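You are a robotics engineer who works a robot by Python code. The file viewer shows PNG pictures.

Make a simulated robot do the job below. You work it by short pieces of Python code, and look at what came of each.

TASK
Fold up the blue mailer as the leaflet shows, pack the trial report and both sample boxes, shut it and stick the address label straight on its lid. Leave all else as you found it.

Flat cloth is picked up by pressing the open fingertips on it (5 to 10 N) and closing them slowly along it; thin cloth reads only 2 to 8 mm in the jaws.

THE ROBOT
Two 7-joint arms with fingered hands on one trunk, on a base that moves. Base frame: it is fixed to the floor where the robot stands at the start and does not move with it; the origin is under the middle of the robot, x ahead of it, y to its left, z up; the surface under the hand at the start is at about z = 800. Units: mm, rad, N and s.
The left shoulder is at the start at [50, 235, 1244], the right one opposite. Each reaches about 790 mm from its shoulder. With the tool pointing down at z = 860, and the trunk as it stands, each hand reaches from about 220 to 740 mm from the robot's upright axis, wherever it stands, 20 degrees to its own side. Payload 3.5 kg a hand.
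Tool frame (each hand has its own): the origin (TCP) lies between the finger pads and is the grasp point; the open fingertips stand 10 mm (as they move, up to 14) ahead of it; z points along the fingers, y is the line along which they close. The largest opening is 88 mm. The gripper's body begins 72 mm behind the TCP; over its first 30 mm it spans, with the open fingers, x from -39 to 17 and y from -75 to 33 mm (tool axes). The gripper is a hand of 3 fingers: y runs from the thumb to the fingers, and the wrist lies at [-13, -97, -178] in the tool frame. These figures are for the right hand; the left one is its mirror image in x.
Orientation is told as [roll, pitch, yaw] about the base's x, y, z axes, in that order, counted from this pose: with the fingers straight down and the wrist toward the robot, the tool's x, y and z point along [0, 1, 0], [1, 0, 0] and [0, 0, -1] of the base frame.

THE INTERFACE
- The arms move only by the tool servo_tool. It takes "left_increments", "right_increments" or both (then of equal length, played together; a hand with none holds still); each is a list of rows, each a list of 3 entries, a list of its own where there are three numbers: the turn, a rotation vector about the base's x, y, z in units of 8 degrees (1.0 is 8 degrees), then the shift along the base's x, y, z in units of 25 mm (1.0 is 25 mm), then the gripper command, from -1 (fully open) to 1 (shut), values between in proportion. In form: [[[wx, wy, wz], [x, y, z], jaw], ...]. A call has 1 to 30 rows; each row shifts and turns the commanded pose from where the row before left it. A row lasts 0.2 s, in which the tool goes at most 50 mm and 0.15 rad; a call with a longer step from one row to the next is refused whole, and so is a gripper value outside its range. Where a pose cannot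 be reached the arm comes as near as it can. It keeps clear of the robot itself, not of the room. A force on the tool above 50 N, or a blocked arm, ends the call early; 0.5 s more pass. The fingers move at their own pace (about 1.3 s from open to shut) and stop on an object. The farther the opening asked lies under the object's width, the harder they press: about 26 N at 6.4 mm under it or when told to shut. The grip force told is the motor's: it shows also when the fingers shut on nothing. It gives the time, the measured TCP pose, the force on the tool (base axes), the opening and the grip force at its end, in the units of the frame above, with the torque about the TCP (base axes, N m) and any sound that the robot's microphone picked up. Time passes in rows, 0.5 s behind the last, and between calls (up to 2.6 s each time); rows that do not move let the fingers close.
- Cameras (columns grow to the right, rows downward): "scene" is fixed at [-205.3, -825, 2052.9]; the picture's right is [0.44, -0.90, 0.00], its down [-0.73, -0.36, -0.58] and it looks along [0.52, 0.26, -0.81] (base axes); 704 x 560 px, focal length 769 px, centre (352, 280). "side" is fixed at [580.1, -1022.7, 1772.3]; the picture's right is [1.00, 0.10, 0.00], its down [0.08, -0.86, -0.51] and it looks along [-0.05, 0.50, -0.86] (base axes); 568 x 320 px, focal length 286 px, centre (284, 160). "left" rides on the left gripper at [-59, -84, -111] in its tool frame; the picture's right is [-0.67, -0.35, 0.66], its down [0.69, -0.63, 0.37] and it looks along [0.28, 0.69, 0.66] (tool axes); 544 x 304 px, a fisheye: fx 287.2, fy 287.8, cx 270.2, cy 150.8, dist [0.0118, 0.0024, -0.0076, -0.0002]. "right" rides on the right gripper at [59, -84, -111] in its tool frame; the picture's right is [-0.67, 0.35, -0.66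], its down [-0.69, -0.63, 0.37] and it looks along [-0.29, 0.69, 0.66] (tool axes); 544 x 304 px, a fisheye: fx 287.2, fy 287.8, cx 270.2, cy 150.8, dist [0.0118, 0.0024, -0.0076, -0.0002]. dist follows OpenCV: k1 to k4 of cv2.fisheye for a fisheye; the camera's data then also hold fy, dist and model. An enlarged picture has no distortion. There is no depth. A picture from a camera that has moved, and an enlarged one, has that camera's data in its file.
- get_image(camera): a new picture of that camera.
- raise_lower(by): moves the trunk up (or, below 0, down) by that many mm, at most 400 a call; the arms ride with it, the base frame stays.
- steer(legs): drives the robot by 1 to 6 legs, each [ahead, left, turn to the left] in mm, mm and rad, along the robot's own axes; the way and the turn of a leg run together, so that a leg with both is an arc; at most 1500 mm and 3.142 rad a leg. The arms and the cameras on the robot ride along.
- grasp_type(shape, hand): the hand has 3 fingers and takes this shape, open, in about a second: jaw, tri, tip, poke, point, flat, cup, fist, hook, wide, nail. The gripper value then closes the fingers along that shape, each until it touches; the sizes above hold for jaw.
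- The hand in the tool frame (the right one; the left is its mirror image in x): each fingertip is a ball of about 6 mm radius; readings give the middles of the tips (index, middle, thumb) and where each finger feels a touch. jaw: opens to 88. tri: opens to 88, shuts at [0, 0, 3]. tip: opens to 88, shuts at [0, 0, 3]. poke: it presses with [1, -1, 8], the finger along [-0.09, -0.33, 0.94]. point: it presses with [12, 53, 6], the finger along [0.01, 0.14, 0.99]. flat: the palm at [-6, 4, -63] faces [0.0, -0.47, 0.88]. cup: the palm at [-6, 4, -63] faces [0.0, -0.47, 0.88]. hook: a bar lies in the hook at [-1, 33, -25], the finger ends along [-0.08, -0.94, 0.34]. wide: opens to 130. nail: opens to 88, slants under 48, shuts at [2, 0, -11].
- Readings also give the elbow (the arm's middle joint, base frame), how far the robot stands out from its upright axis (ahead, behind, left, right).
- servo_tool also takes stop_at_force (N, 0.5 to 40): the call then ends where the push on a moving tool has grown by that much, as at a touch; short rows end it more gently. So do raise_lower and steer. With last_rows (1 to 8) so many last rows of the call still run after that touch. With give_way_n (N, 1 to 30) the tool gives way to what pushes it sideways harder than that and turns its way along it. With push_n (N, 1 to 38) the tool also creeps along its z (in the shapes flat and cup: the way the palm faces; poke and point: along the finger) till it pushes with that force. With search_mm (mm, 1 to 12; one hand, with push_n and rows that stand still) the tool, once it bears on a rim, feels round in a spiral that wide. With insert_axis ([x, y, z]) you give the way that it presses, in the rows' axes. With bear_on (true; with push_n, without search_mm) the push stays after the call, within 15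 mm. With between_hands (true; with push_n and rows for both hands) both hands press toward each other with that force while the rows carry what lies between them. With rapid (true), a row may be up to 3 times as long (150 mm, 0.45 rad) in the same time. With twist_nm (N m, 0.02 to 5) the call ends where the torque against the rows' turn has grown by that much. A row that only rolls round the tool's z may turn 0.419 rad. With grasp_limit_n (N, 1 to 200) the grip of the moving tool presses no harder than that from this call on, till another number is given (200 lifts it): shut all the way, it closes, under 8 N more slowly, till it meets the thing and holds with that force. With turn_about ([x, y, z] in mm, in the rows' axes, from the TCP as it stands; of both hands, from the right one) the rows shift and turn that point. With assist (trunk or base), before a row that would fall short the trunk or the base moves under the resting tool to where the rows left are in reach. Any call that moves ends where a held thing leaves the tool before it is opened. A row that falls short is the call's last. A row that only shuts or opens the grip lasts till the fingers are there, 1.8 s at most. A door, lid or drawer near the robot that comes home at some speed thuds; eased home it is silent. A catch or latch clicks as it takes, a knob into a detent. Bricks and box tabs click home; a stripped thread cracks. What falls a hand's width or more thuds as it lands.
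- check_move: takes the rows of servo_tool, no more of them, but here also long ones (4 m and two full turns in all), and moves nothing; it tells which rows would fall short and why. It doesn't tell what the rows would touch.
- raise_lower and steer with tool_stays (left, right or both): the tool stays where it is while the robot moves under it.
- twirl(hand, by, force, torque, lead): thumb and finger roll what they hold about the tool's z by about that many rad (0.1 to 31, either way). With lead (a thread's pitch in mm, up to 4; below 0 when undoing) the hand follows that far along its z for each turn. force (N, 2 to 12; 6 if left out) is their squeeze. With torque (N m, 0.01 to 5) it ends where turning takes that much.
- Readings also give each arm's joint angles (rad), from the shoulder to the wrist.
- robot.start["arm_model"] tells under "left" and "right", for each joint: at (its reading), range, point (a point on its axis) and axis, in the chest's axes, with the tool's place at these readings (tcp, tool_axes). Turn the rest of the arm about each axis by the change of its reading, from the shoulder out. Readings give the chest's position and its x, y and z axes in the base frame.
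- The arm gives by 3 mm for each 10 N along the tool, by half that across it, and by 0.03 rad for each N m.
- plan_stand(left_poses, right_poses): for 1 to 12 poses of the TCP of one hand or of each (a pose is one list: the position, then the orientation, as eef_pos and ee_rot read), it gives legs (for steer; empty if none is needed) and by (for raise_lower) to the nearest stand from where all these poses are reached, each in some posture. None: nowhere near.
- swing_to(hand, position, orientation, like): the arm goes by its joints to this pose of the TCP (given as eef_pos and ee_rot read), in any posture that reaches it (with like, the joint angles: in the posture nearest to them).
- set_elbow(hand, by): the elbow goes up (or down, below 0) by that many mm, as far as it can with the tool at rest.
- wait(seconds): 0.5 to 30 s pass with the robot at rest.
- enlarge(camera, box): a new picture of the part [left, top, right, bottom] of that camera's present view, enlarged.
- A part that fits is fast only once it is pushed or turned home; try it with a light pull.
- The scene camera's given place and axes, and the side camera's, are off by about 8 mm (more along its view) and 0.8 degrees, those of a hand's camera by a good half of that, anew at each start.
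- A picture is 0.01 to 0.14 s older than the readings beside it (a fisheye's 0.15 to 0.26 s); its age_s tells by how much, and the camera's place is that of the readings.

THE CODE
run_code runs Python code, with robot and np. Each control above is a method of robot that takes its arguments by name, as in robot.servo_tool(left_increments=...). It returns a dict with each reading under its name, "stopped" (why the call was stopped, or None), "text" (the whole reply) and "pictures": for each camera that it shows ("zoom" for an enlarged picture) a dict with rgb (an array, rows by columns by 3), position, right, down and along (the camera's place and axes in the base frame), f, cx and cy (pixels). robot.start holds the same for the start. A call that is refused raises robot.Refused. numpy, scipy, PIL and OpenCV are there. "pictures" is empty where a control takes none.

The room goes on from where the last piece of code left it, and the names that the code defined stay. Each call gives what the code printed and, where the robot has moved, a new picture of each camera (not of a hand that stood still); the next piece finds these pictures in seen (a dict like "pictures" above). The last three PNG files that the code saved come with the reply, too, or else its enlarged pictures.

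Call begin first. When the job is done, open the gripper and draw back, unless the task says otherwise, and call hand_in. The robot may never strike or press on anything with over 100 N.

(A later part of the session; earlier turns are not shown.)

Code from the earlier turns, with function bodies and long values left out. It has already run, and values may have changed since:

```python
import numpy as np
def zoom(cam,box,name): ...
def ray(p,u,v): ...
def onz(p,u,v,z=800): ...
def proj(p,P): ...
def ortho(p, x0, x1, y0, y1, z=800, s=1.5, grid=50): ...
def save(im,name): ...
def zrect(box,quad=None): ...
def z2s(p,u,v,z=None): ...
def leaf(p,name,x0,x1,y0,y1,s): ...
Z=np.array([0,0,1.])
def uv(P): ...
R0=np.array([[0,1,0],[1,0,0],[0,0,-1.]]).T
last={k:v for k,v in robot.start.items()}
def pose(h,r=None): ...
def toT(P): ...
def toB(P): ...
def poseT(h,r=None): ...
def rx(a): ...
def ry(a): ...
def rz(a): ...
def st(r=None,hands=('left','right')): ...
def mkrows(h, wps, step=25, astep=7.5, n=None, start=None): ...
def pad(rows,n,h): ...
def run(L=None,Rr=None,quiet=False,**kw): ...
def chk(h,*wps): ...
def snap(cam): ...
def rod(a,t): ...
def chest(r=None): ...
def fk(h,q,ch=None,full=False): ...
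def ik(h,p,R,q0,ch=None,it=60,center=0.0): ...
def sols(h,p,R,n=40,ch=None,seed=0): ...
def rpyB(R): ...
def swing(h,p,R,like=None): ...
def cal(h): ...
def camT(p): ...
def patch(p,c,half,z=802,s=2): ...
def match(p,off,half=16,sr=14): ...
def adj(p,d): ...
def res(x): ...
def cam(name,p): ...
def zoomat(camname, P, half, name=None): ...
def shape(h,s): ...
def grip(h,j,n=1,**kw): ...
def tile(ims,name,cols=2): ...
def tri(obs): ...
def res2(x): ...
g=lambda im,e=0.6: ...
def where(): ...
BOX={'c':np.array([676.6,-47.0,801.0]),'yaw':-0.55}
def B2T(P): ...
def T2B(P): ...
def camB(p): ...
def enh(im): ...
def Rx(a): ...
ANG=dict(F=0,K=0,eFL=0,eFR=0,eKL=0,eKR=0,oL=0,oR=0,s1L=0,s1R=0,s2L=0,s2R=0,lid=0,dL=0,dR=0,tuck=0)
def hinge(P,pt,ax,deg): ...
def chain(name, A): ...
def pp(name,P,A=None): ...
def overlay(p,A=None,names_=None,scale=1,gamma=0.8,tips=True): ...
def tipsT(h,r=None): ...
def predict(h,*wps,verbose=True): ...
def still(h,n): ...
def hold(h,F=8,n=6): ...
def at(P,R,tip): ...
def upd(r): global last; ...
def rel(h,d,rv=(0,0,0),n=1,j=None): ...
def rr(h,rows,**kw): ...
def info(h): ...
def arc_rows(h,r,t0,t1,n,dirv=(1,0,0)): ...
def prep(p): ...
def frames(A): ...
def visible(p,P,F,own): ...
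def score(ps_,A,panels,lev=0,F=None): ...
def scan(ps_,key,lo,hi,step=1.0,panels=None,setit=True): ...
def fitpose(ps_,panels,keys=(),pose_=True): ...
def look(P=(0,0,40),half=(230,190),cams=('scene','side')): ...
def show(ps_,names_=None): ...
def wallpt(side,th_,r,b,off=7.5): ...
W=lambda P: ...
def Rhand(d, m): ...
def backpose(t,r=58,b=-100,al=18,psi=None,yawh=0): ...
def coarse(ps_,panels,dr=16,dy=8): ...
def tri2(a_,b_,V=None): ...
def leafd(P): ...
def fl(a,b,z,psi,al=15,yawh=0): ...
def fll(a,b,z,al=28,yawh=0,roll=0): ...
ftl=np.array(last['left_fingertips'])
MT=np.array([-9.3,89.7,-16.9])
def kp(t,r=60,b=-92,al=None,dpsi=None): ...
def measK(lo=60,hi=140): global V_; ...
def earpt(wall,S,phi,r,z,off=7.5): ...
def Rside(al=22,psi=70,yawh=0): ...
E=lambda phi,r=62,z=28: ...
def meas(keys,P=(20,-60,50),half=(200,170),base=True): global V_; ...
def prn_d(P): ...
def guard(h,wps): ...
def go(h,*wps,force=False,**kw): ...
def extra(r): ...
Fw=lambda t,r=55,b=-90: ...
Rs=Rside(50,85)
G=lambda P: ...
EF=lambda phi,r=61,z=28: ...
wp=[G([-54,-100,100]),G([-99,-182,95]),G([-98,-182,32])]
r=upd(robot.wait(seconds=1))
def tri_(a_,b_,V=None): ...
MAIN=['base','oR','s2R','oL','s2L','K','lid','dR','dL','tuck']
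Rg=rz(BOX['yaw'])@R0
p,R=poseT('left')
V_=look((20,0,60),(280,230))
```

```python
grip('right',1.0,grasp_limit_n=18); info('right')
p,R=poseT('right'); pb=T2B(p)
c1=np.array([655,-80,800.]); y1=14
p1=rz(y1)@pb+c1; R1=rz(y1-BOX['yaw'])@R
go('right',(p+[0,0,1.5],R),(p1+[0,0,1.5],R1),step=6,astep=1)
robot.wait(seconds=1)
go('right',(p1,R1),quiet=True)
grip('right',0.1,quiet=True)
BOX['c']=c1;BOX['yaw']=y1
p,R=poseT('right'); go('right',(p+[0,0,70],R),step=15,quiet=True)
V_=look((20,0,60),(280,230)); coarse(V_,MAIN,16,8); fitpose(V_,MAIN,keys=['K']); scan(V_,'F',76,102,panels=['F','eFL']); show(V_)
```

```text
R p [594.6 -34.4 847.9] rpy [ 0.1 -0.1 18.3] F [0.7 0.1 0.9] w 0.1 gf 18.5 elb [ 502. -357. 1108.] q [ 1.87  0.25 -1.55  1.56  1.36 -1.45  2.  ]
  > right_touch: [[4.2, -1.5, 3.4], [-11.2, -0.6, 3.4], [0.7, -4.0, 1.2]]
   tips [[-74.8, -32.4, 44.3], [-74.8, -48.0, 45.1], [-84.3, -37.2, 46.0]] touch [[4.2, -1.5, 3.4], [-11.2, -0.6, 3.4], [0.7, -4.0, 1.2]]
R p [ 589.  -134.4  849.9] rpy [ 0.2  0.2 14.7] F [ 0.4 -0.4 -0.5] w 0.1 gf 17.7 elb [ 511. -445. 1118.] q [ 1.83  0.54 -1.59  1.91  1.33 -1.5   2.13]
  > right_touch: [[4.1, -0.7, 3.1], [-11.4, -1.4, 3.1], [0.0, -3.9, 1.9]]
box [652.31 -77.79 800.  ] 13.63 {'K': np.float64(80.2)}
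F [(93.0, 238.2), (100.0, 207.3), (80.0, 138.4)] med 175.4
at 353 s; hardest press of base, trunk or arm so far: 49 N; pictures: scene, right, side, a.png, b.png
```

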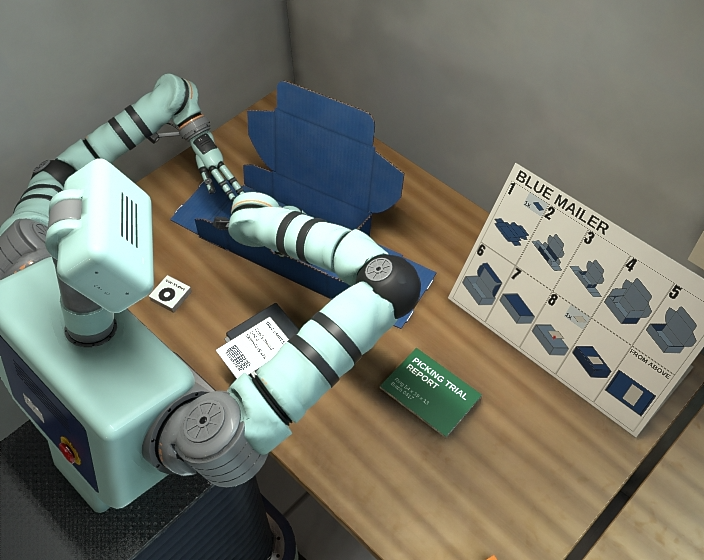

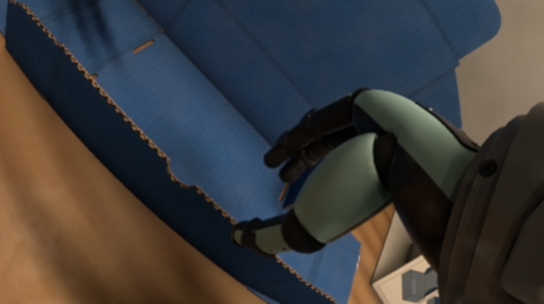

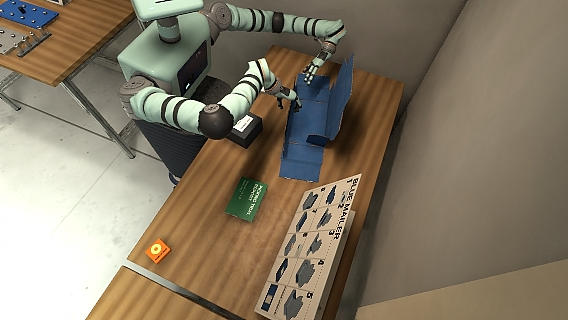

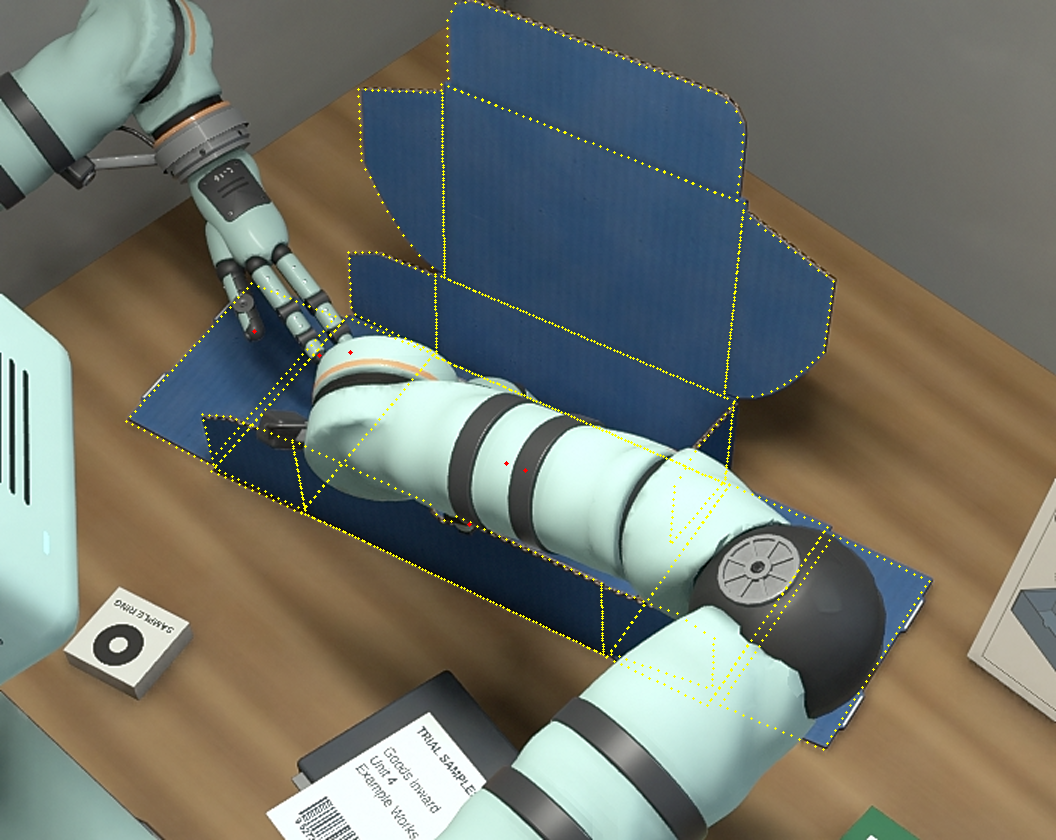

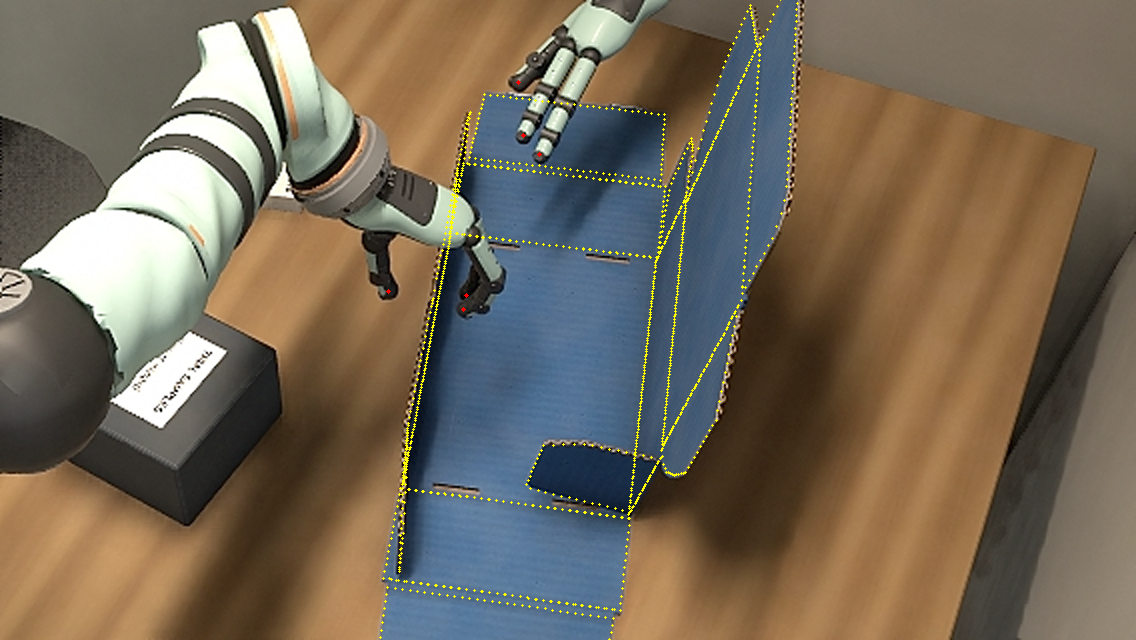

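```python
Rh=rz(BOX['yaw']+48)@R0
grip('right',-1,quiet=True)
wp=[(B2T([0,-25,120]),Rh),(B2T([0,-25,28]),Rh)]
predict('right',*wp)
go('right',wp[0],step=15,astep=6,quiet=True)
go('right',wp[1],step=15,quiet=True)
go('right',(B2T([0,-25,5]),Rh),step=3,stop_at_force=4,quiet=True)
hold('right',18,8); info('right')
MTL=np.array([9.2,89.3,-16.1])
def RsideL(al=40,psi=100,yawh=0):
    Rb=rz(BOX['yaw'])@rz(yawh)
    return Rhand(Rb@[0,-np.cos(np.radians(al)),-np.sin(np.radians(al))],Rb@[-np.sin(np.radians(psi)),0,np.cos(np.radians(psi))])
V_=look((20,0,60),(280,230)); fitpose(V_,MAIN,keys=['K']); scan(V_,'F',76,102,panels=['F','eFL'])
Rl=RsideL(45,70)
GL=lambda P,R=None:(at(B2T(P),Rl if R is None else R,MTL),Rl if R is None else R)
EKL=lambda phi,r=62,z=14:(at(earpt('K','L',phi,r,z),Rl,MTL),Rl)
wp=[GL([20,215,110]),GL([105,215,60]),GL([100,182,16])]
predict('left',*wp,EKL(60),EKL(135)); print(guard('left',wp))
for w in wp: print(np.round(T2B(ftl@w[1].T+w[0])).tolist(),'cam',np.round(T2B(w[1]@[-59,-84,-111]+w[0])))
```

```text
right err 0.000 elbow [ 510. -457. 1108.] wrist [ 620. -192. 1100.] q [ 1.75  0.57 -1.31  1.49  1.74 -1.06  0.54]
right err 0.000 elbow [ 507. -452. 1053.] wrist [ 620. -192. 1008.] q [ 1.6   0.5  -1.37  1.44  1.54 -0.92  0.5 ]
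R p [ 659.3 -102.6  810.8] rpy [-0.1 -1.6 61.7] F [-2.5 -5.2 18.7] w 79.0 gf 0.1 elb [ 501. -455. 1038.] q [ 1.53  0.48 -1.34  1.41  1.48 -0.9   0.48]
  > right_touch: [-, [-8.1, 51.9, 10.2], [2.3, -51.8, 6.4]]
   tips [[29.1, 13.4, 9.5], [41.3, 5.2, 9.8], [-31.5, -62.2, 8.1]] touch [None, [-8.1, 51.9, 10.2], [2.3, -51.8, 6.4]]
box [652.39 -77.44 800.  ] 13.58 {'K': np.float64(80.3)}
F [(92.0, 256.1), (102.0, 194.7), (76.0, 132.8)] med 185.2
left err 0.000 elbow [ 295.  330. 1021.] wrist [ 575.  310. 1083.] q [ 0.57  1.33 -0.08  1.55  2.83 -1.98  1.36]
left err 0.000 elbow [ 376.  282. 1001.] wrist [ 658.  330. 1033.] q [ 0.91  1.1  -0.3   1.04  2.73 -2.18  1.25]
left err 0.000 elbow [375. 270. 971.] wrist [661. 297. 989.] q [ 0.85  1.01 -0.28  1.1   2.58 -2.06  1.19]
left err 0.000 elbow [317. 296. 953.] wrist [600. 254. 987.] q [ 0.59  1.07 -0.18  1.54  2.51 -1.84  1.28]
left err 0.000 elbow [349. 268. 936.] wrist [618. 181. 987.] q [ 0.7   0.95 -0.28  1.6   2.36 -1.74  1.39]
['elbow v 330', 'wrist v 330']
[[23.0, 208.0, 130.0], [20.0, 215.0, 110.0], [22.0, 216.0, 175.0]] cam [ -5. 297. 301.]
[[108.0, 208.0, 80.0], [105.0, 215.0, 60.0], [107.0, 216.0, 125.0]] cam [ 80. 297. 251.]
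[[103.0, 175.0, 36.0], [100.0, 182.0, 16.0], [102.0, 183.0, 81.0]] cam [ 75. 264. 207.]
at 362 s; hardest press of base, trunk or arm so far: 49 N; pictures: scene, right, side, 420_zoom.png, 421_zoom.png
```

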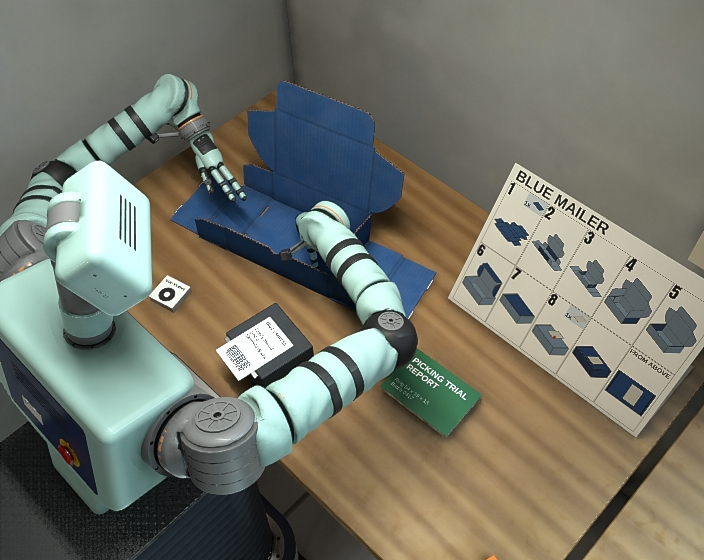

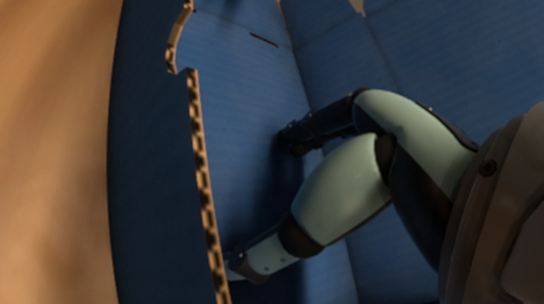

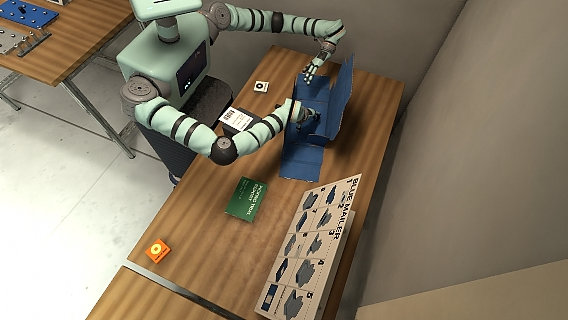

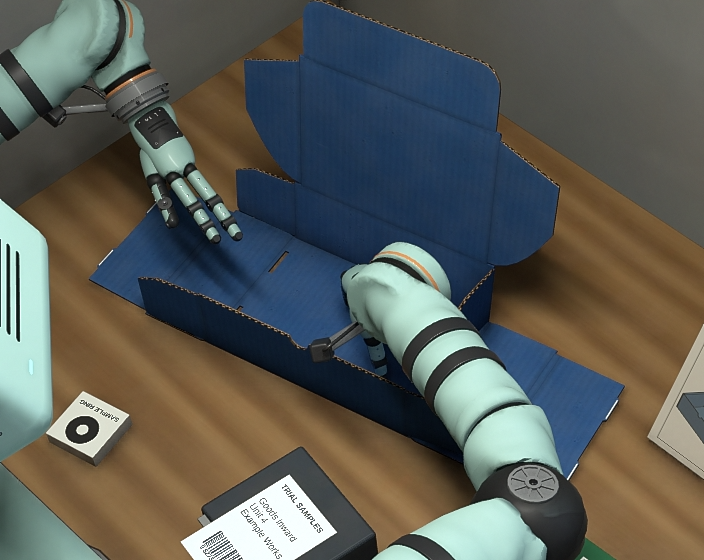

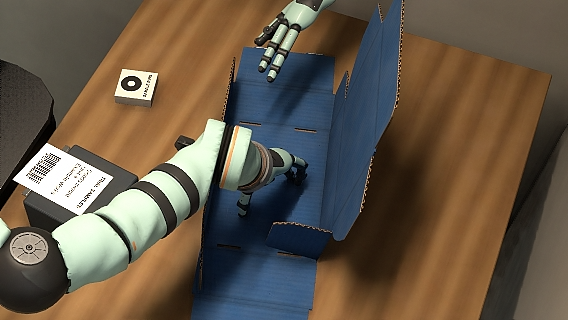

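```python
def Rdown(S,al=58,yawh=0):
    sb=1 if S=='L' else -1; Rb=rz(BOX['yaw']+yawh)
    return Rhand(Rb@[0,-sb*np.cos(np.radians(al)),-np.sin(np.radians(al))],[0,0,-1])
def earpose(wall,S,phi,R,tips,r=63,z=13,off=7.3):
    sa=1 if wall=='K' else -1; sb=1 if S=='L' else -1; f=np.radians(phi); Rb=rz(BOX['yaw'])
    e=Rb@[-sa*np.sin(f),sb*np.cos(f),0]; n=Rb@[sa*np.cos(f),sb*np.sin(f),0]; H=B2T([sa*80.5,sb*117.7,0])
    D=tips[:2]@R.T; dn=D@n; w=np.exp(-(dn-dn.min())/4); w/=w.sum()
    return H+e*(r-(w@D)@e)+n*(off-dn.min())+Z*(z-D[:,2].min()),R
ftl=np.array(last['left_fingertips']); print(ftl)
Rl=Rdown('L',58)
GL=lambda P,R=None:(at(B2T(P),Rl if R is None else R,ftl[0]),Rl if R is None else R)
EKL=lambda phi,r=63:earpose('K','L',phi,Rl,ftl,r)
wp=[GL([20,188,100]),GL([104,188,92]),GL([100,183,22])]
predict('left',*wp,EKL(60),EKL(135)); print(guard('left',wp+[EKL(f) for f in range(0,140,15)]))
for w in wp+[EKL(0),EKL(90),EKL(135)]: print(np.round(T2B(ftl@w[1].T+w[0])).tolist(),'cam',np.round(T2B(w[1]@[-59,-84,-111]+w[0])))
```

```text
[[ -9.3  80.3 -21.3]
 [  8.7  88.4 -16.8]
 [-33.6  46.3 -39.1]]
left err 0.000 elbow [ 348.  309. 1030.] wrist [ 618.  239. 1102.] q [ 0.86  1.27 -0.34  1.56  2.32 -2.01 -0.26]
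left err 0.001 elbow [ 419.  254. 1030.] wrist [ 699.  259. 1094.] q [ 1.15  1.04 -0.43  1.05  2.19 -2.13 -0.45]
left err 0.000 elbow [411. 248. 992.] wrist [ 696.  253. 1024.] q [ 1.03  0.97 -0.4   1.05  2.04 -1.98 -0.58]
left err 0.000 elbow [355. 288. 979.] wrist [ 629.  212. 1021.] q [ 0.78  1.1  -0.36  1.53  2.08 -1.89 -0.34]
left err 0.000 elbow [382. 263. 969.] wrist [ 635.  137. 1021.] q [ 0.88  1.   -0.46  1.62  2.   -1.86 -0.16]
[]
[[20.0, 188.0, 100.0], [38.0, 182.0, 93.0], [-4.0, 215.0, 127.0]] cam [-30. 320. 233.]
[[104.0, 188.0, 92.0], [122.0, 182.0, 85.0], [80.0, 215.0, 119.0]] cam [ 54. 320. 225.]
[[100.0, 183.0, 22.0], [118.0, 177.0, 15.0], [76.0, 210.0, 49.0]] cam [ 50. 315. 155.]
[[88.0, 181.0, 20.0], [106.0, 174.0, 13.0], [63.0, 208.0, 46.0]] cam [ 38. 312. 153.]
[[2.0, 131.0, 20.0], [20.0, 125.0, 13.0], [-22.0, 159.0, 46.0]] cam [-47. 263. 153.]
[[13.0, 85.0, 20.0], [31.0, 78.0, 13.0], [-11.0, 112.0, 46.0]] cam [-37. 217. 153.]
at 362 s; hardest press of base, trunk or arm so far: 49 N; pictures: none, as the robot has not moved
```

```python
go('left',GL([40,186,100]),wp[1],step=15,astep=5); go('left',wp[2],step=10); info('left')
go('left',*[EKL(f) for f in range(0,41,8)],step=4); info('left'); st(hands=['right'])
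meas({'K':(74,100),'eKL':(10,70)},P=(20,60,50))
go('left',*[EKL(f) for f in list(range(50,131,10))],step=8); info('left')
meas({'K':(70,100),'eKL':(110,160)},P=(20,60,50))
go('left',*[EKL(f) for f in range(120,59,-10)],step=12); info('left')
meas({'K':(70,100),'eKL':(60,110)},P=(20,60,50)); show(V_[:2]+V_[3:])
```

```text
L p [699.8 212.4 894.5] rpy [  0.1  16.6 -76.5] F [-0.3 -0.6  0.2] w 0.2 gf 0.1 elb [ 417.  249. 1034.] q [ 1.15  1.05 -0.45  1.04  2.2  -2.11 -0.47]
  > right_touch: [-, [-8.1, 53.1, 9.5], [3.5, -52.0, 7.3]]
L p [695.9 209.8 823.9] rpy [  0.   16.6 -76.4] F [0.6 0.3 1. ] w 0.2 gf 0.1 elb [412. 247. 995.] q [ 1.03  0.98 -0.42  1.04  2.05 -1.96 -0.59]
  > right_touch: [-, [-9.0, 52.3, 9.3], [2.8, -52.1, 6.7]]
   tips [[100.5, 185.9, 21.3], [118.5, 179.5, 14.7], [76.2, 213.4, 48.1]] touch None
L p [645.  183.  822.2] rpy [  0.1  16.6 -76.4] F [-0.4 -0.2 -0.1] w 80.6 gf 0.2 elb [366. 277. 982.] q [ 0.83  1.08 -0.37  1.42  2.08 -1.9  -0.41]
  > left_touch: [[-14.2, 86.6, -19.8], -, -]
  > right_touch: [-, [-7.2, 52.5, 8.4], [4.1, -50.4, 6.9]]
   tips [[44.0, 172.6, 17.7], [62.8, 165.4, 13.1], [20.4, 199.4, 46.4]] touch [[-14.2, 86.6, -19.8], None, None]
R p [ 659.1 -102.4  810.7] rpy [-0.2 -1.1 61.7] F [-2.3 -2.7 18.1] w 76.7 gf 0.0 elb [ 499. -453. 1033.] q [ 1.54  0.48 -1.34  1.41  1.49 -0.9   0.47]
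box [651.85 -77.37 800.  ] 13.49 {}
K [(83.0, 316.3)] med 253.2
eKL [(43.0, 116.8), (31.0, 70.7), (10.0, 53.8)] med 69.1
L p [629.8  93.3 821.8] rpy [ -0.2  17.  -76.5] F [-0.6  1.   0.5] w 80.6 gf 0.2 elb [379. 267. 976.] q [ 0.88  1.02 -0.48  1.64  2.01 -1.84 -0.16]
  > left_touch: [-, [11.6, 95.1, -17.5], -]
  > right_touch: [-, [-8.1, 52.4, 9.1], [3.3, -51.7, 7.3]]
   tips [[8.4, 87.2, 18.3], [27.1, 81.7, 12.0], [-15.1, 115.4, 45.7]] touch [None, [11.6, 95.1, -17.5], None]
box [651.71 -77.42 800.  ] 13.37 {}
K [(83.0, 327.1)] med 249.4
eKL [(131.0, 161.3), (113.0, 87.1)] med 92.4
L p [628.6 165.3 823.2] rpy [  0.2  16.4 -76.4] F [-0.1 -0.2 -0.7] w 80.6 gf 0.1 elb [355. 288. 982.] q [ 0.79  1.1  -0.37  1.53  2.08 -1.87 -0.35]
  > right_touch: [-, [-7.7, 52.4, 9.4], [4.5, -50.9, 6.9]]
   tips [[23.9, 157.5, 20.5], [42.6, 152.0, 14.3], [0.1, 185.9, 47.5]] touch None
box [652.67 -76.98 800.  ] 13.63 {}
K [(83.0, 347.7)] med 242.1
eKL [(98.0, 153.5), (63.0, 69.7), (69.0, 67.5)] med 83.6
at 387 s; hardest press of base, trunk or arm so far: 49 N; pictures: scene, left, side, a.png, b.png, c.png
```

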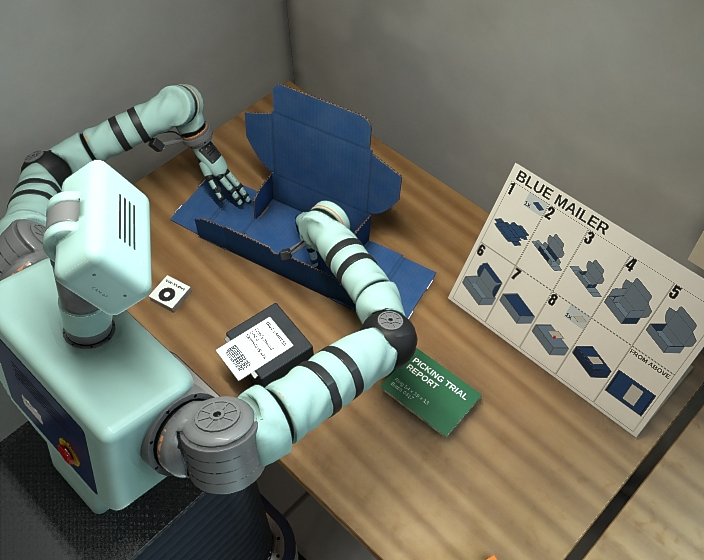

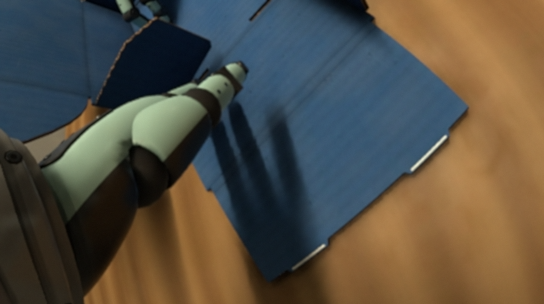

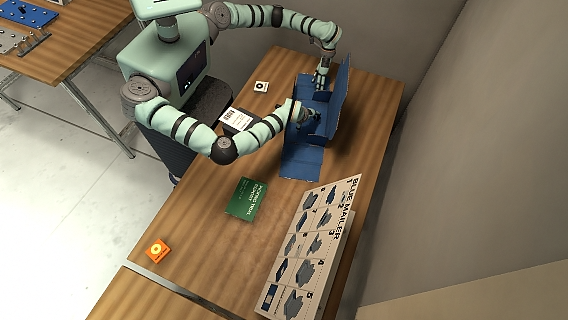

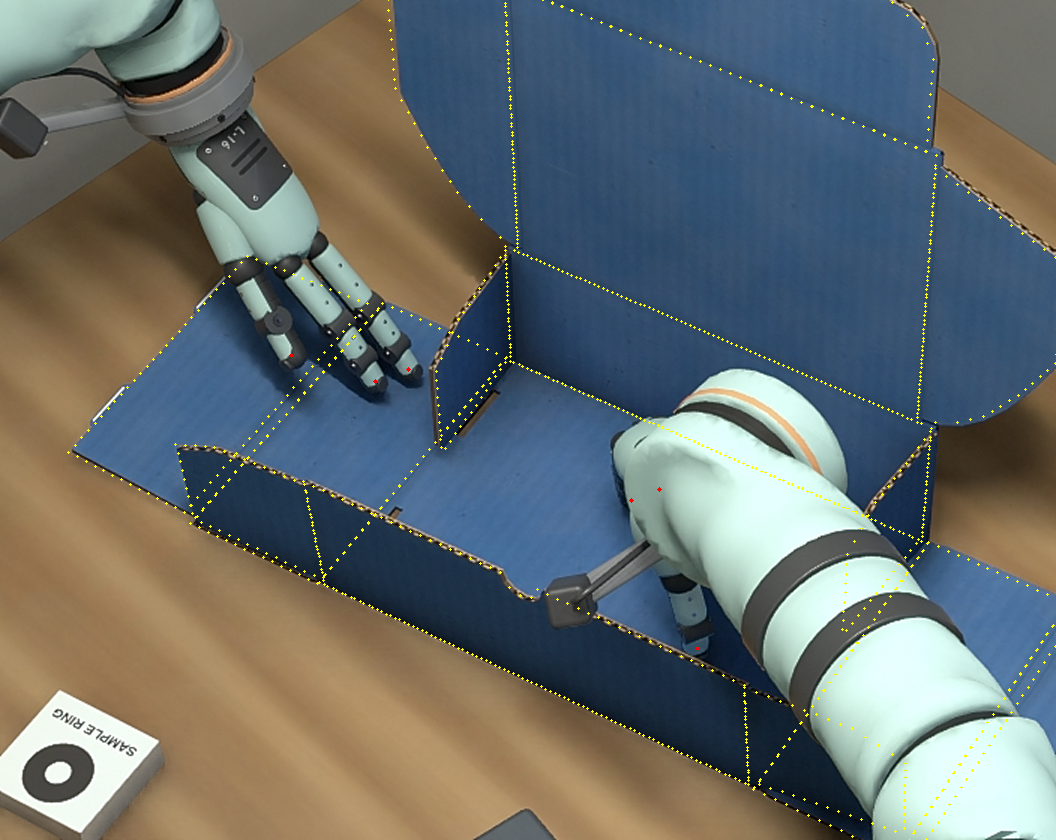

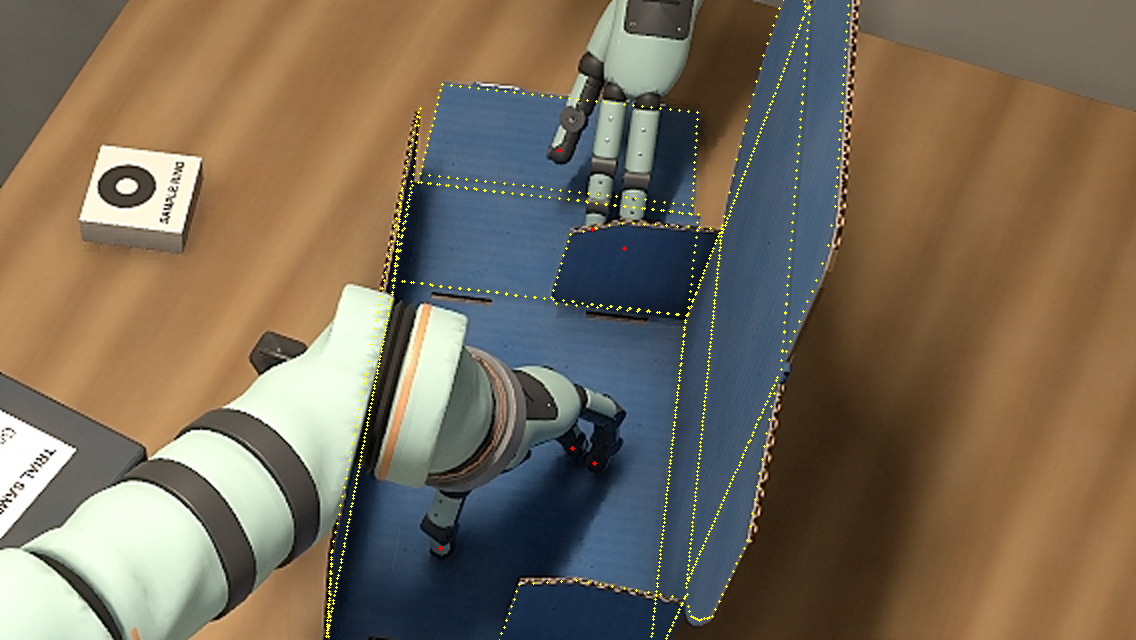

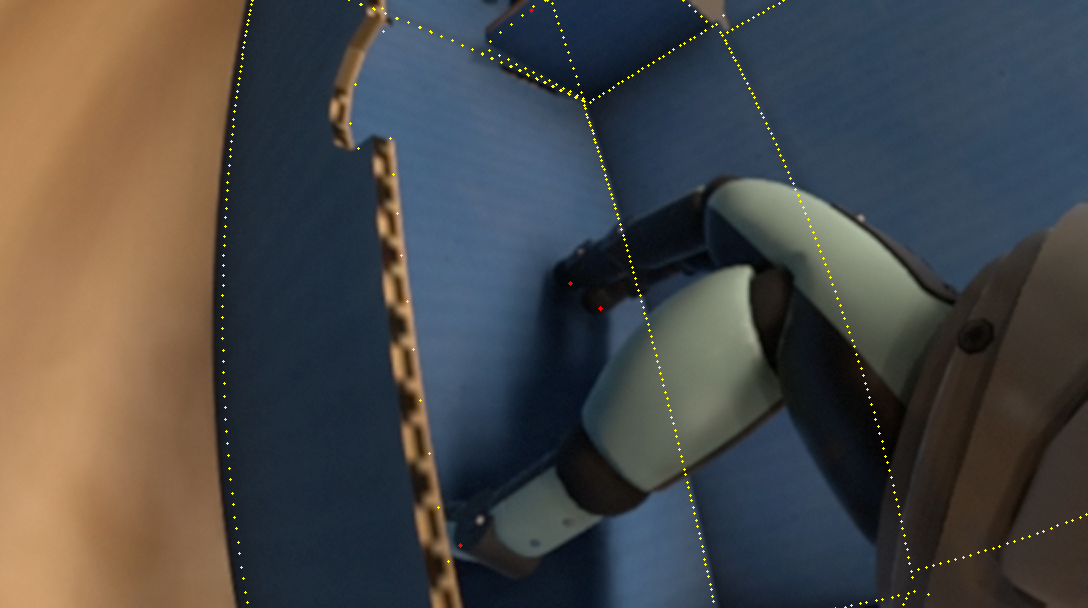

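```python
TH=lambda P:(at(P,Rl,ftl[2]),Rl)
go('left',GL([-32,150,35]),GL([-32,75,35]),step=15); info('left')
go('left',*[TH(wallpt('F',t,58,100,off=-7.5)) for t in range(98,67,-5)],step=6); info('left')
meas({'F':(55,85)},P=(-20,60,50),base=False)
go('left',*[TH(wallpt('F',t,58,100,off=-7.5)) for t in range(80,111,10)],step=10,quiet=True)
meas({'F':(76,100)},P=(-20,60,50),base=False)
EFL=lambda phi,r=63:earpose('F','L',phi,Rl,ftl,r,z=12)
Rl2=Rdown('L',64,-12)
wp=[GL([-35,100,100]),GL([-120,183,100],Rl2),GL([-118,184,22],Rl2)]
predict('left',*wp,EFL(0),EFL(60),EFL(125))
```

```text
L p [594.9  71.3 837.8] rpy [  0.1  16.6 -76.4] F [ 0.7 -0.2  0.8] w 80.6 gf 0.0 elb [368. 277. 980.] q [ 0.83  1.08 -0.48  1.83  2.02 -1.82 -0.03]
  > right_touch: [-, [-8.4, 52.6, 10.6], [4.0, -51.2, 7.0]]
   tips [[-31.3, 73.8, 34.9], [-12.5, 68.2, 28.6], [-54.9, 102.2, 62.0]] touch None
L p [555.3  59.7 833.2] rpy [ -0.5  16.8 -76.4] F [1.3 0.7 0.4] w 80.6 gf 0.1 elb [345. 289. 978.] q [ 0.75  1.12 -0.45  2.    2.   -1.79  0.06]
  > left_touch: [-, -, [-37.1, 49.9, -32.6]]
  > right_touch: [-, [-8.4, 53.1, 9.5], [2.7, -51.0, 6.7]]
   tips [[-72.3, 71.8, 30.0], [-53.6, 66.3, 23.6], [-94.0, 98.8, 57.2]] touch [None, None, [-37.1, 49.9, -32.6]]
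F [(69.0, 398.9), (77.0, 312.0), (62.0, 303.8), (85.0, 259.5)] med 283.5
F [(81.0, 307.5), (97.0, 285.0), (91.0, 282.7)] med 262.1
left err 0.000 elbow [ 361.  301. 1026.] wrist [ 587.  141. 1102.] q [ 0.9   1.23 -0.43  1.87  2.23 -1.9   0.02]
left err 0.000 elbow [ 279.  342. 1073.] wrist [ 512.  179. 1114.] q [ 0.55  1.52 -0.17  2.1   2.38 -1.87 -0.22]
left err 0.000 elbow [ 273.  336. 1016.] wrist [ 514.  180. 1036.] q [ 0.43  1.35 -0.21  2.08  2.13 -1.81 -0.3 ]
left err 0.000 elbow [ 243.  341. 1008.] wrist [ 498.  209. 1021.] q [ 0.24  1.34 -0.07  2.07  2.08 -1.65 -0.28]
left err 0.000 elbow [302. 320. 992.] wrist [ 561.  199. 1021.] q [ 0.55  1.24 -0.29  1.86  2.08 -1.75 -0.26]
left err 0.000 elbow [357. 286. 975.] wrist [ 596.  133. 1021.] q [ 0.78  1.09 -0.46  1.81  2.   -1.79 -0.1 ]
at 397 s; hardest press of base, trunk or arm so far: 49 N; pictures: scene, left, side, 444_zoom.png, 448_zoom.png, 449_zoom.png
```

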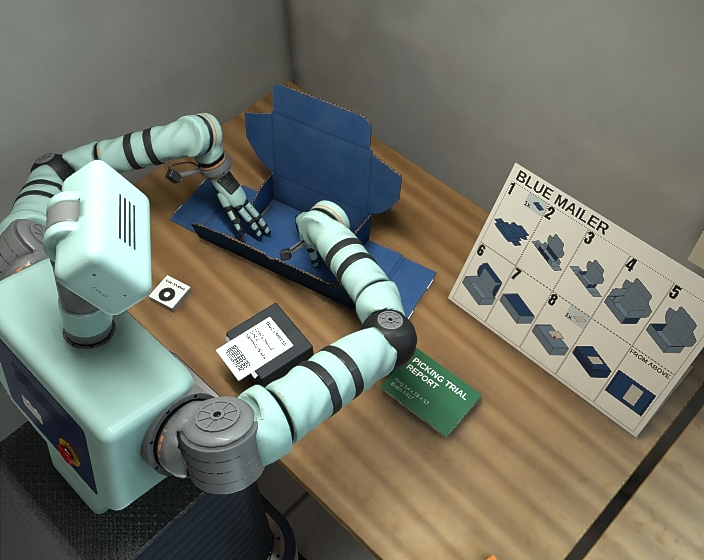

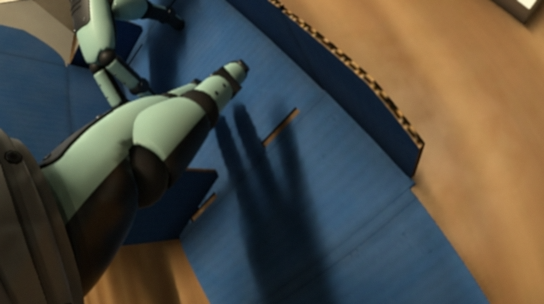

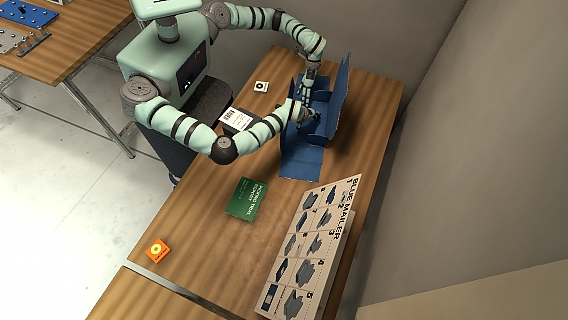

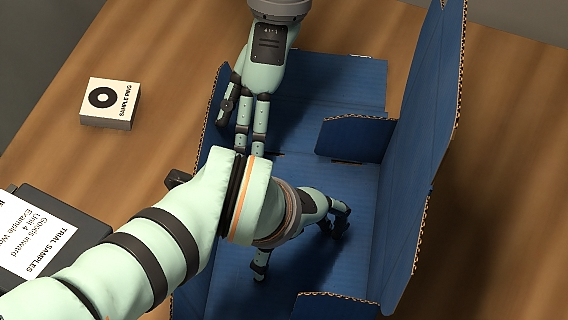

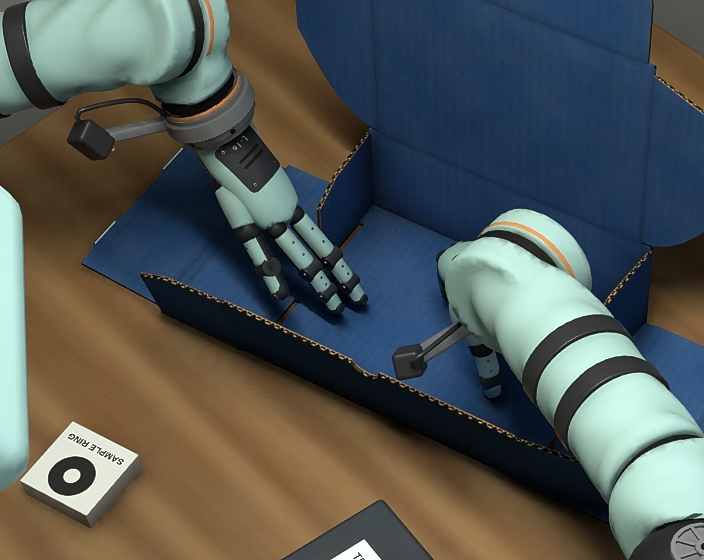

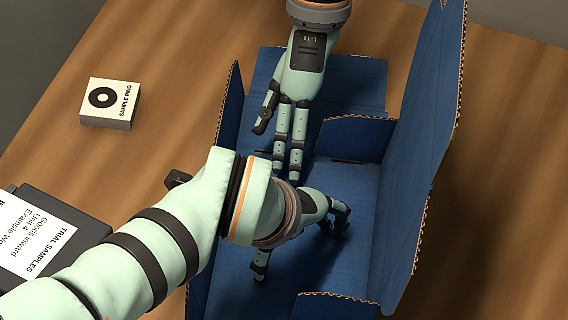

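```python
go('left',GL([-35,90,100]),step=15,quiet=True)
r=upd(robot.steer(legs=[[0,-45,0]],tool_stays='both')); st(r); extra(r); where()
hold('right',18,5)
meas({'F':(74,90)},P=(-20,60,50))
wp=[GL([-122,183,100],Rl2),GL([-118,184,22],Rl2)]
predict('left',*wp,EFL(0),EFL(60),EFL(125))
```

```text
L p [586.6  86.6 901.2] rpy [  0.2  16.6 -76.3] F [-0.1 -0.4 -0.8] w 80.6 gf 0.1 elb [ 341.  267. 1033.] q [ 0.84  1.28 -0.37  1.82  2.27 -1.89 -0.09]
R p [ 660.2 -100.6  812.4] rpy [-0.3 -1.5 61.5] F [-0.6 -4.3 19.3] w 76.6 gf 0.0 elb [ 502. -455. 1031.] q [ 1.57  0.34 -1.34  1.26  1.48 -0.91  0.48]
  > right_touch: [-, [-7.7, 52.3, 10.0], [3.0, -49.5, 6.9]]
robot [ 109.3 -234.5] -0.004 chest [ 147. -236. 1088.]
R p [ 659.9 -100.5  812.3] rpy [-0.2 -1.4 61.5] F [-0.9 -2.7 17.8] w 76.6 gf 0.0 elb [ 500. -455. 1032.] q [ 1.57  0.34 -1.34  1.26  1.48 -0.91  0.48]
  > right_touch: [-, [-7.8, 51.8, 10.0], [4.2, -51.0, 7.7]]
box [652.81 -77.09 800.  ] 13.63 {}
F [(81.0, 386.4), (90.0, 332.1)] med 294.0
left err 0.001 elbow [ 252.  303. 1088.] wrist [ 510.  178. 1115.] q [ 0.35  1.59 -0.01  2.02  2.42 -1.84 -0.4 ]
left err 0.000 elbow [ 251.  298. 1027.] wrist [ 513.  180. 1037.] q [ 0.3   1.41 -0.1   1.99  2.18 -1.8  -0.46]
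left err 0.000 elbow [ 225.  301. 1019.] wrist [ 497.  209. 1022.] q [ 0.14  1.38  0.04  1.97  2.15 -1.66 -0.43]
left err 0.000 elbow [ 286.  284. 1003.] wrist [ 560.  198. 1022.] q [ 0.49  1.3  -0.22  1.77  2.14 -1.74 -0.4 ]
left err 0.000 elbow [339. 256. 985.] wrist [ 596.  132. 1022.] q [ 0.73  1.16 -0.4   1.75  2.06 -1.78 -0.23]
at 405 s; hardest press of base, trunk or arm so far: 49 N; pictures: scene, left, side, 456_zoom.png, 457_zoom.png
```

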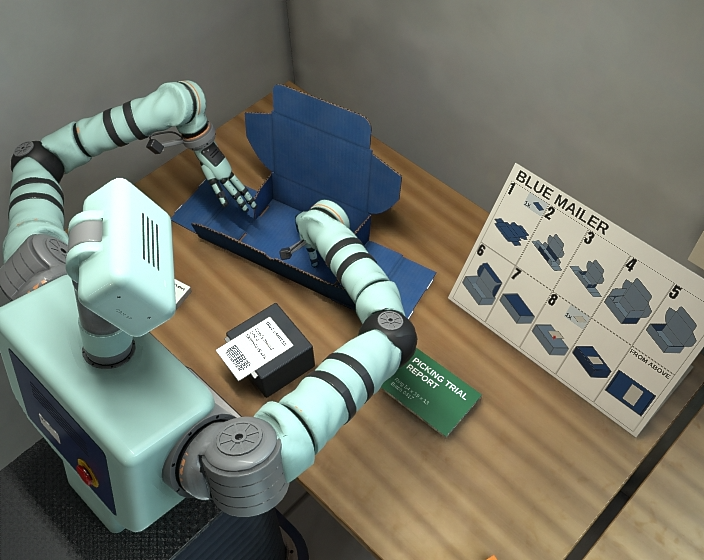

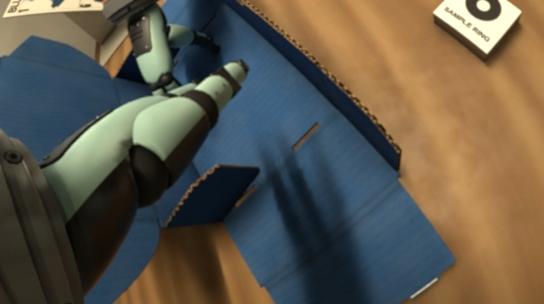

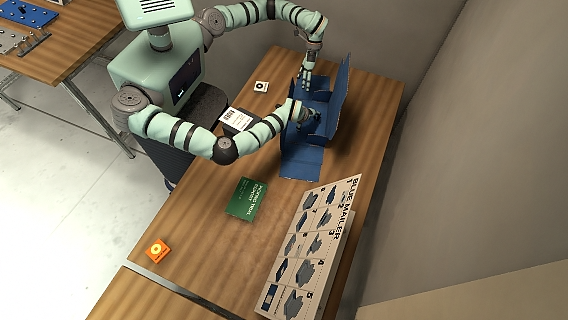

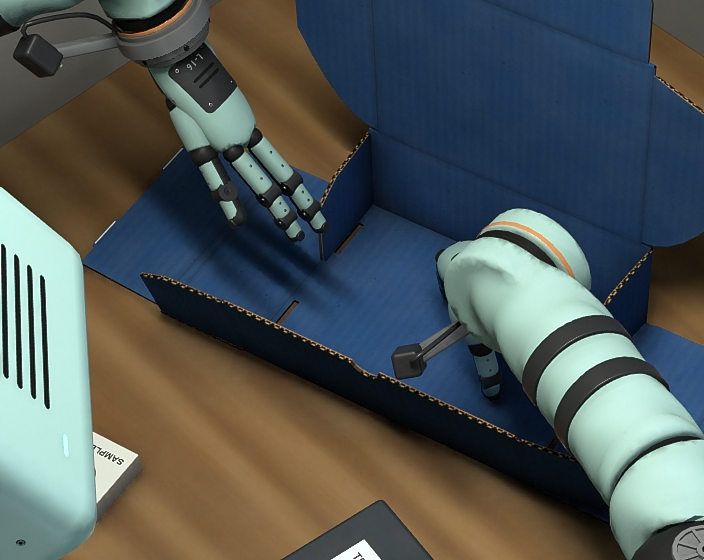

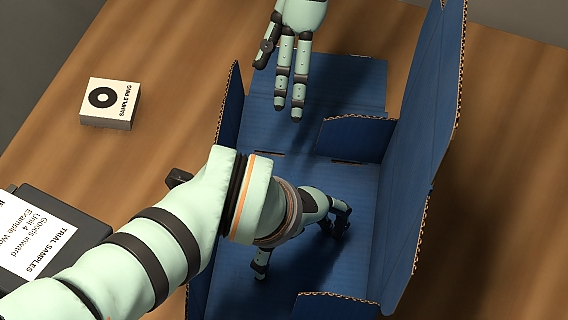

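```python
EFL=lambda phi,r=63:earpose('F','L',phi,Rl,ftl,r,z=13+14*np.sin(np.radians(min(phi,90))))
wp=[GL([-123,186,100]),GL([-120,186,22])]
go('left',wp[0],step=20,quiet=True); go('left',wp[1],step=10); info('left')
go('left',*[EFL(f) for f in range(-4,41,8)],step=4); info('left'); st(hands=['right'])
meas({'F':(74,102),'eFL':(10,70)},P=(-20,60,50))
if ANG['eFL']>25:
    go('left',*[EFL(f) for f in list(range(45,116,10))+[123]],step=8); info('left')
    meas({'F':(70,100),'eFL':(105,160)},P=(-20,60,50))
    go('left',*[EFL(f) for f in range(115,59,-10)],step=12); info('left')
    meas({'F':(70,100),'eFL':(60,110)},P=(-20,60,50))
show(V_[:2]+V_[3:])
```

```text
L p [481.7 158.6 823.9] rpy [  0.1  16.8 -76.2] F [0.7 0.1 0.2] w 80.6 gf 0.0 elb [ 216.  301. 1018.] q [ 0.06  1.38  0.12  2.03  2.15 -1.67 -0.39]
  > right_touch: [-, [-7.8, 53.4, 10.7], [0.8, -47.6, 7.3]]
   tips [[-120.6, 185.4, 20.6], [-101.8, 179.9, 14.4], [-145.1, 212.2, 48.0]] touch None
L p [533.9 163.7 830.2] rpy [ -0.4  16.5 -76.9] F [-1.4  0.7  0.1] w 80.6 gf 0.0 elb [ 261.  290. 1008.] q [ 0.36  1.33 -0.1   1.83  2.18 -1.76 -0.41]
  > left_touch: [-, [13.0, 93.4, -14.8], -]
  > right_touch: [-, [-8.3, 53.3, 9.6], [4.4, -53.0, 7.7]]
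   tips [[-69.6, 178.1, 27.5], [-49.7, 173.5, 20.1], [-93.6, 205.4, 55.0]] touch [None, [13.0, 93.4, -14.8], None]
R p [ 660.2 -100.8  812.2] rpy [-0.3 -1.3 61.5] F [-1.7 -4.4 18.6] w 76.8 gf 0.2 elb [ 501. -453. 1030.] q [ 1.57  0.34 -1.34  1.26  1.48 -0.91  0.48]
box [652.96 -77.07 800.  ] 13.58 {}
F [(86.0, 317.7), (97.0, 232.8)] med 245.4
eFL [(38.0, 113.6), (21.0, 65.6), (17.0, 64.5), (69.0, 48.4)] med 62.6
L p [594.7  90.1 837.5] rpy [  0.   16.7 -76.3] F [-0.   0.8 -0.2] w 0.0 gf 0.1 elb [338. 255. 993.] q [ 0.74  1.17 -0.38  1.76  2.1  -1.82 -0.2 ]
  > left_touch: [[-13.4, 84.9, -17.8], -, -]
  > right_touch: [-, [-7.5, 53.4, 10.3], [2.6, -52.4, 6.4]]
   tips [[-26.1, 95.3, 31.7], [-8.6, 87.4, 26.2], [-51.7, 119.1, 61.9]] touch [[-13.4, 84.9, -17.8], None, None]
box [652.98 -77.   800.  ] 13.54 {}
F [(87.0, 330.5), (77.0, 190.9), (70.0, 182.8)] med 221.3
eFL [(121.0, 135.7), (142.0, 73.0), (160.0, 62.6)] med 73.0
L p [564.5 148.3 834.1] rpy [  0.   16.7 -76.3] F [ 0.6 -0.  -0.1] w 0.0 gf 0.0 elb [ 295.  281. 1002.] q [ 0.52  1.28 -0.21  1.77  2.16 -1.79 -0.35]
  > right_touch: [-, [-7.9, 52.9, 10.0], [3.8, -52.4, 6.1]]
   tips [[-42.7, 156.0, 29.5], [-24.4, 151.9, 22.7], [-67.6, 182.7, 58.5]] touch None
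box [653.05 -77.36 800.  ] 13.59 {}
F [(85.0, 322.6), (97.0, 230.5), (70.0, 170.2)] med 226.1
eFL [(90.0, 128.2), (60.0, 65.1)] med 79.5
at 428 s; hardest press of base, trunk or arm so far: 49 N; pictures: scene, left, side, a.png, b.png, c.png
```

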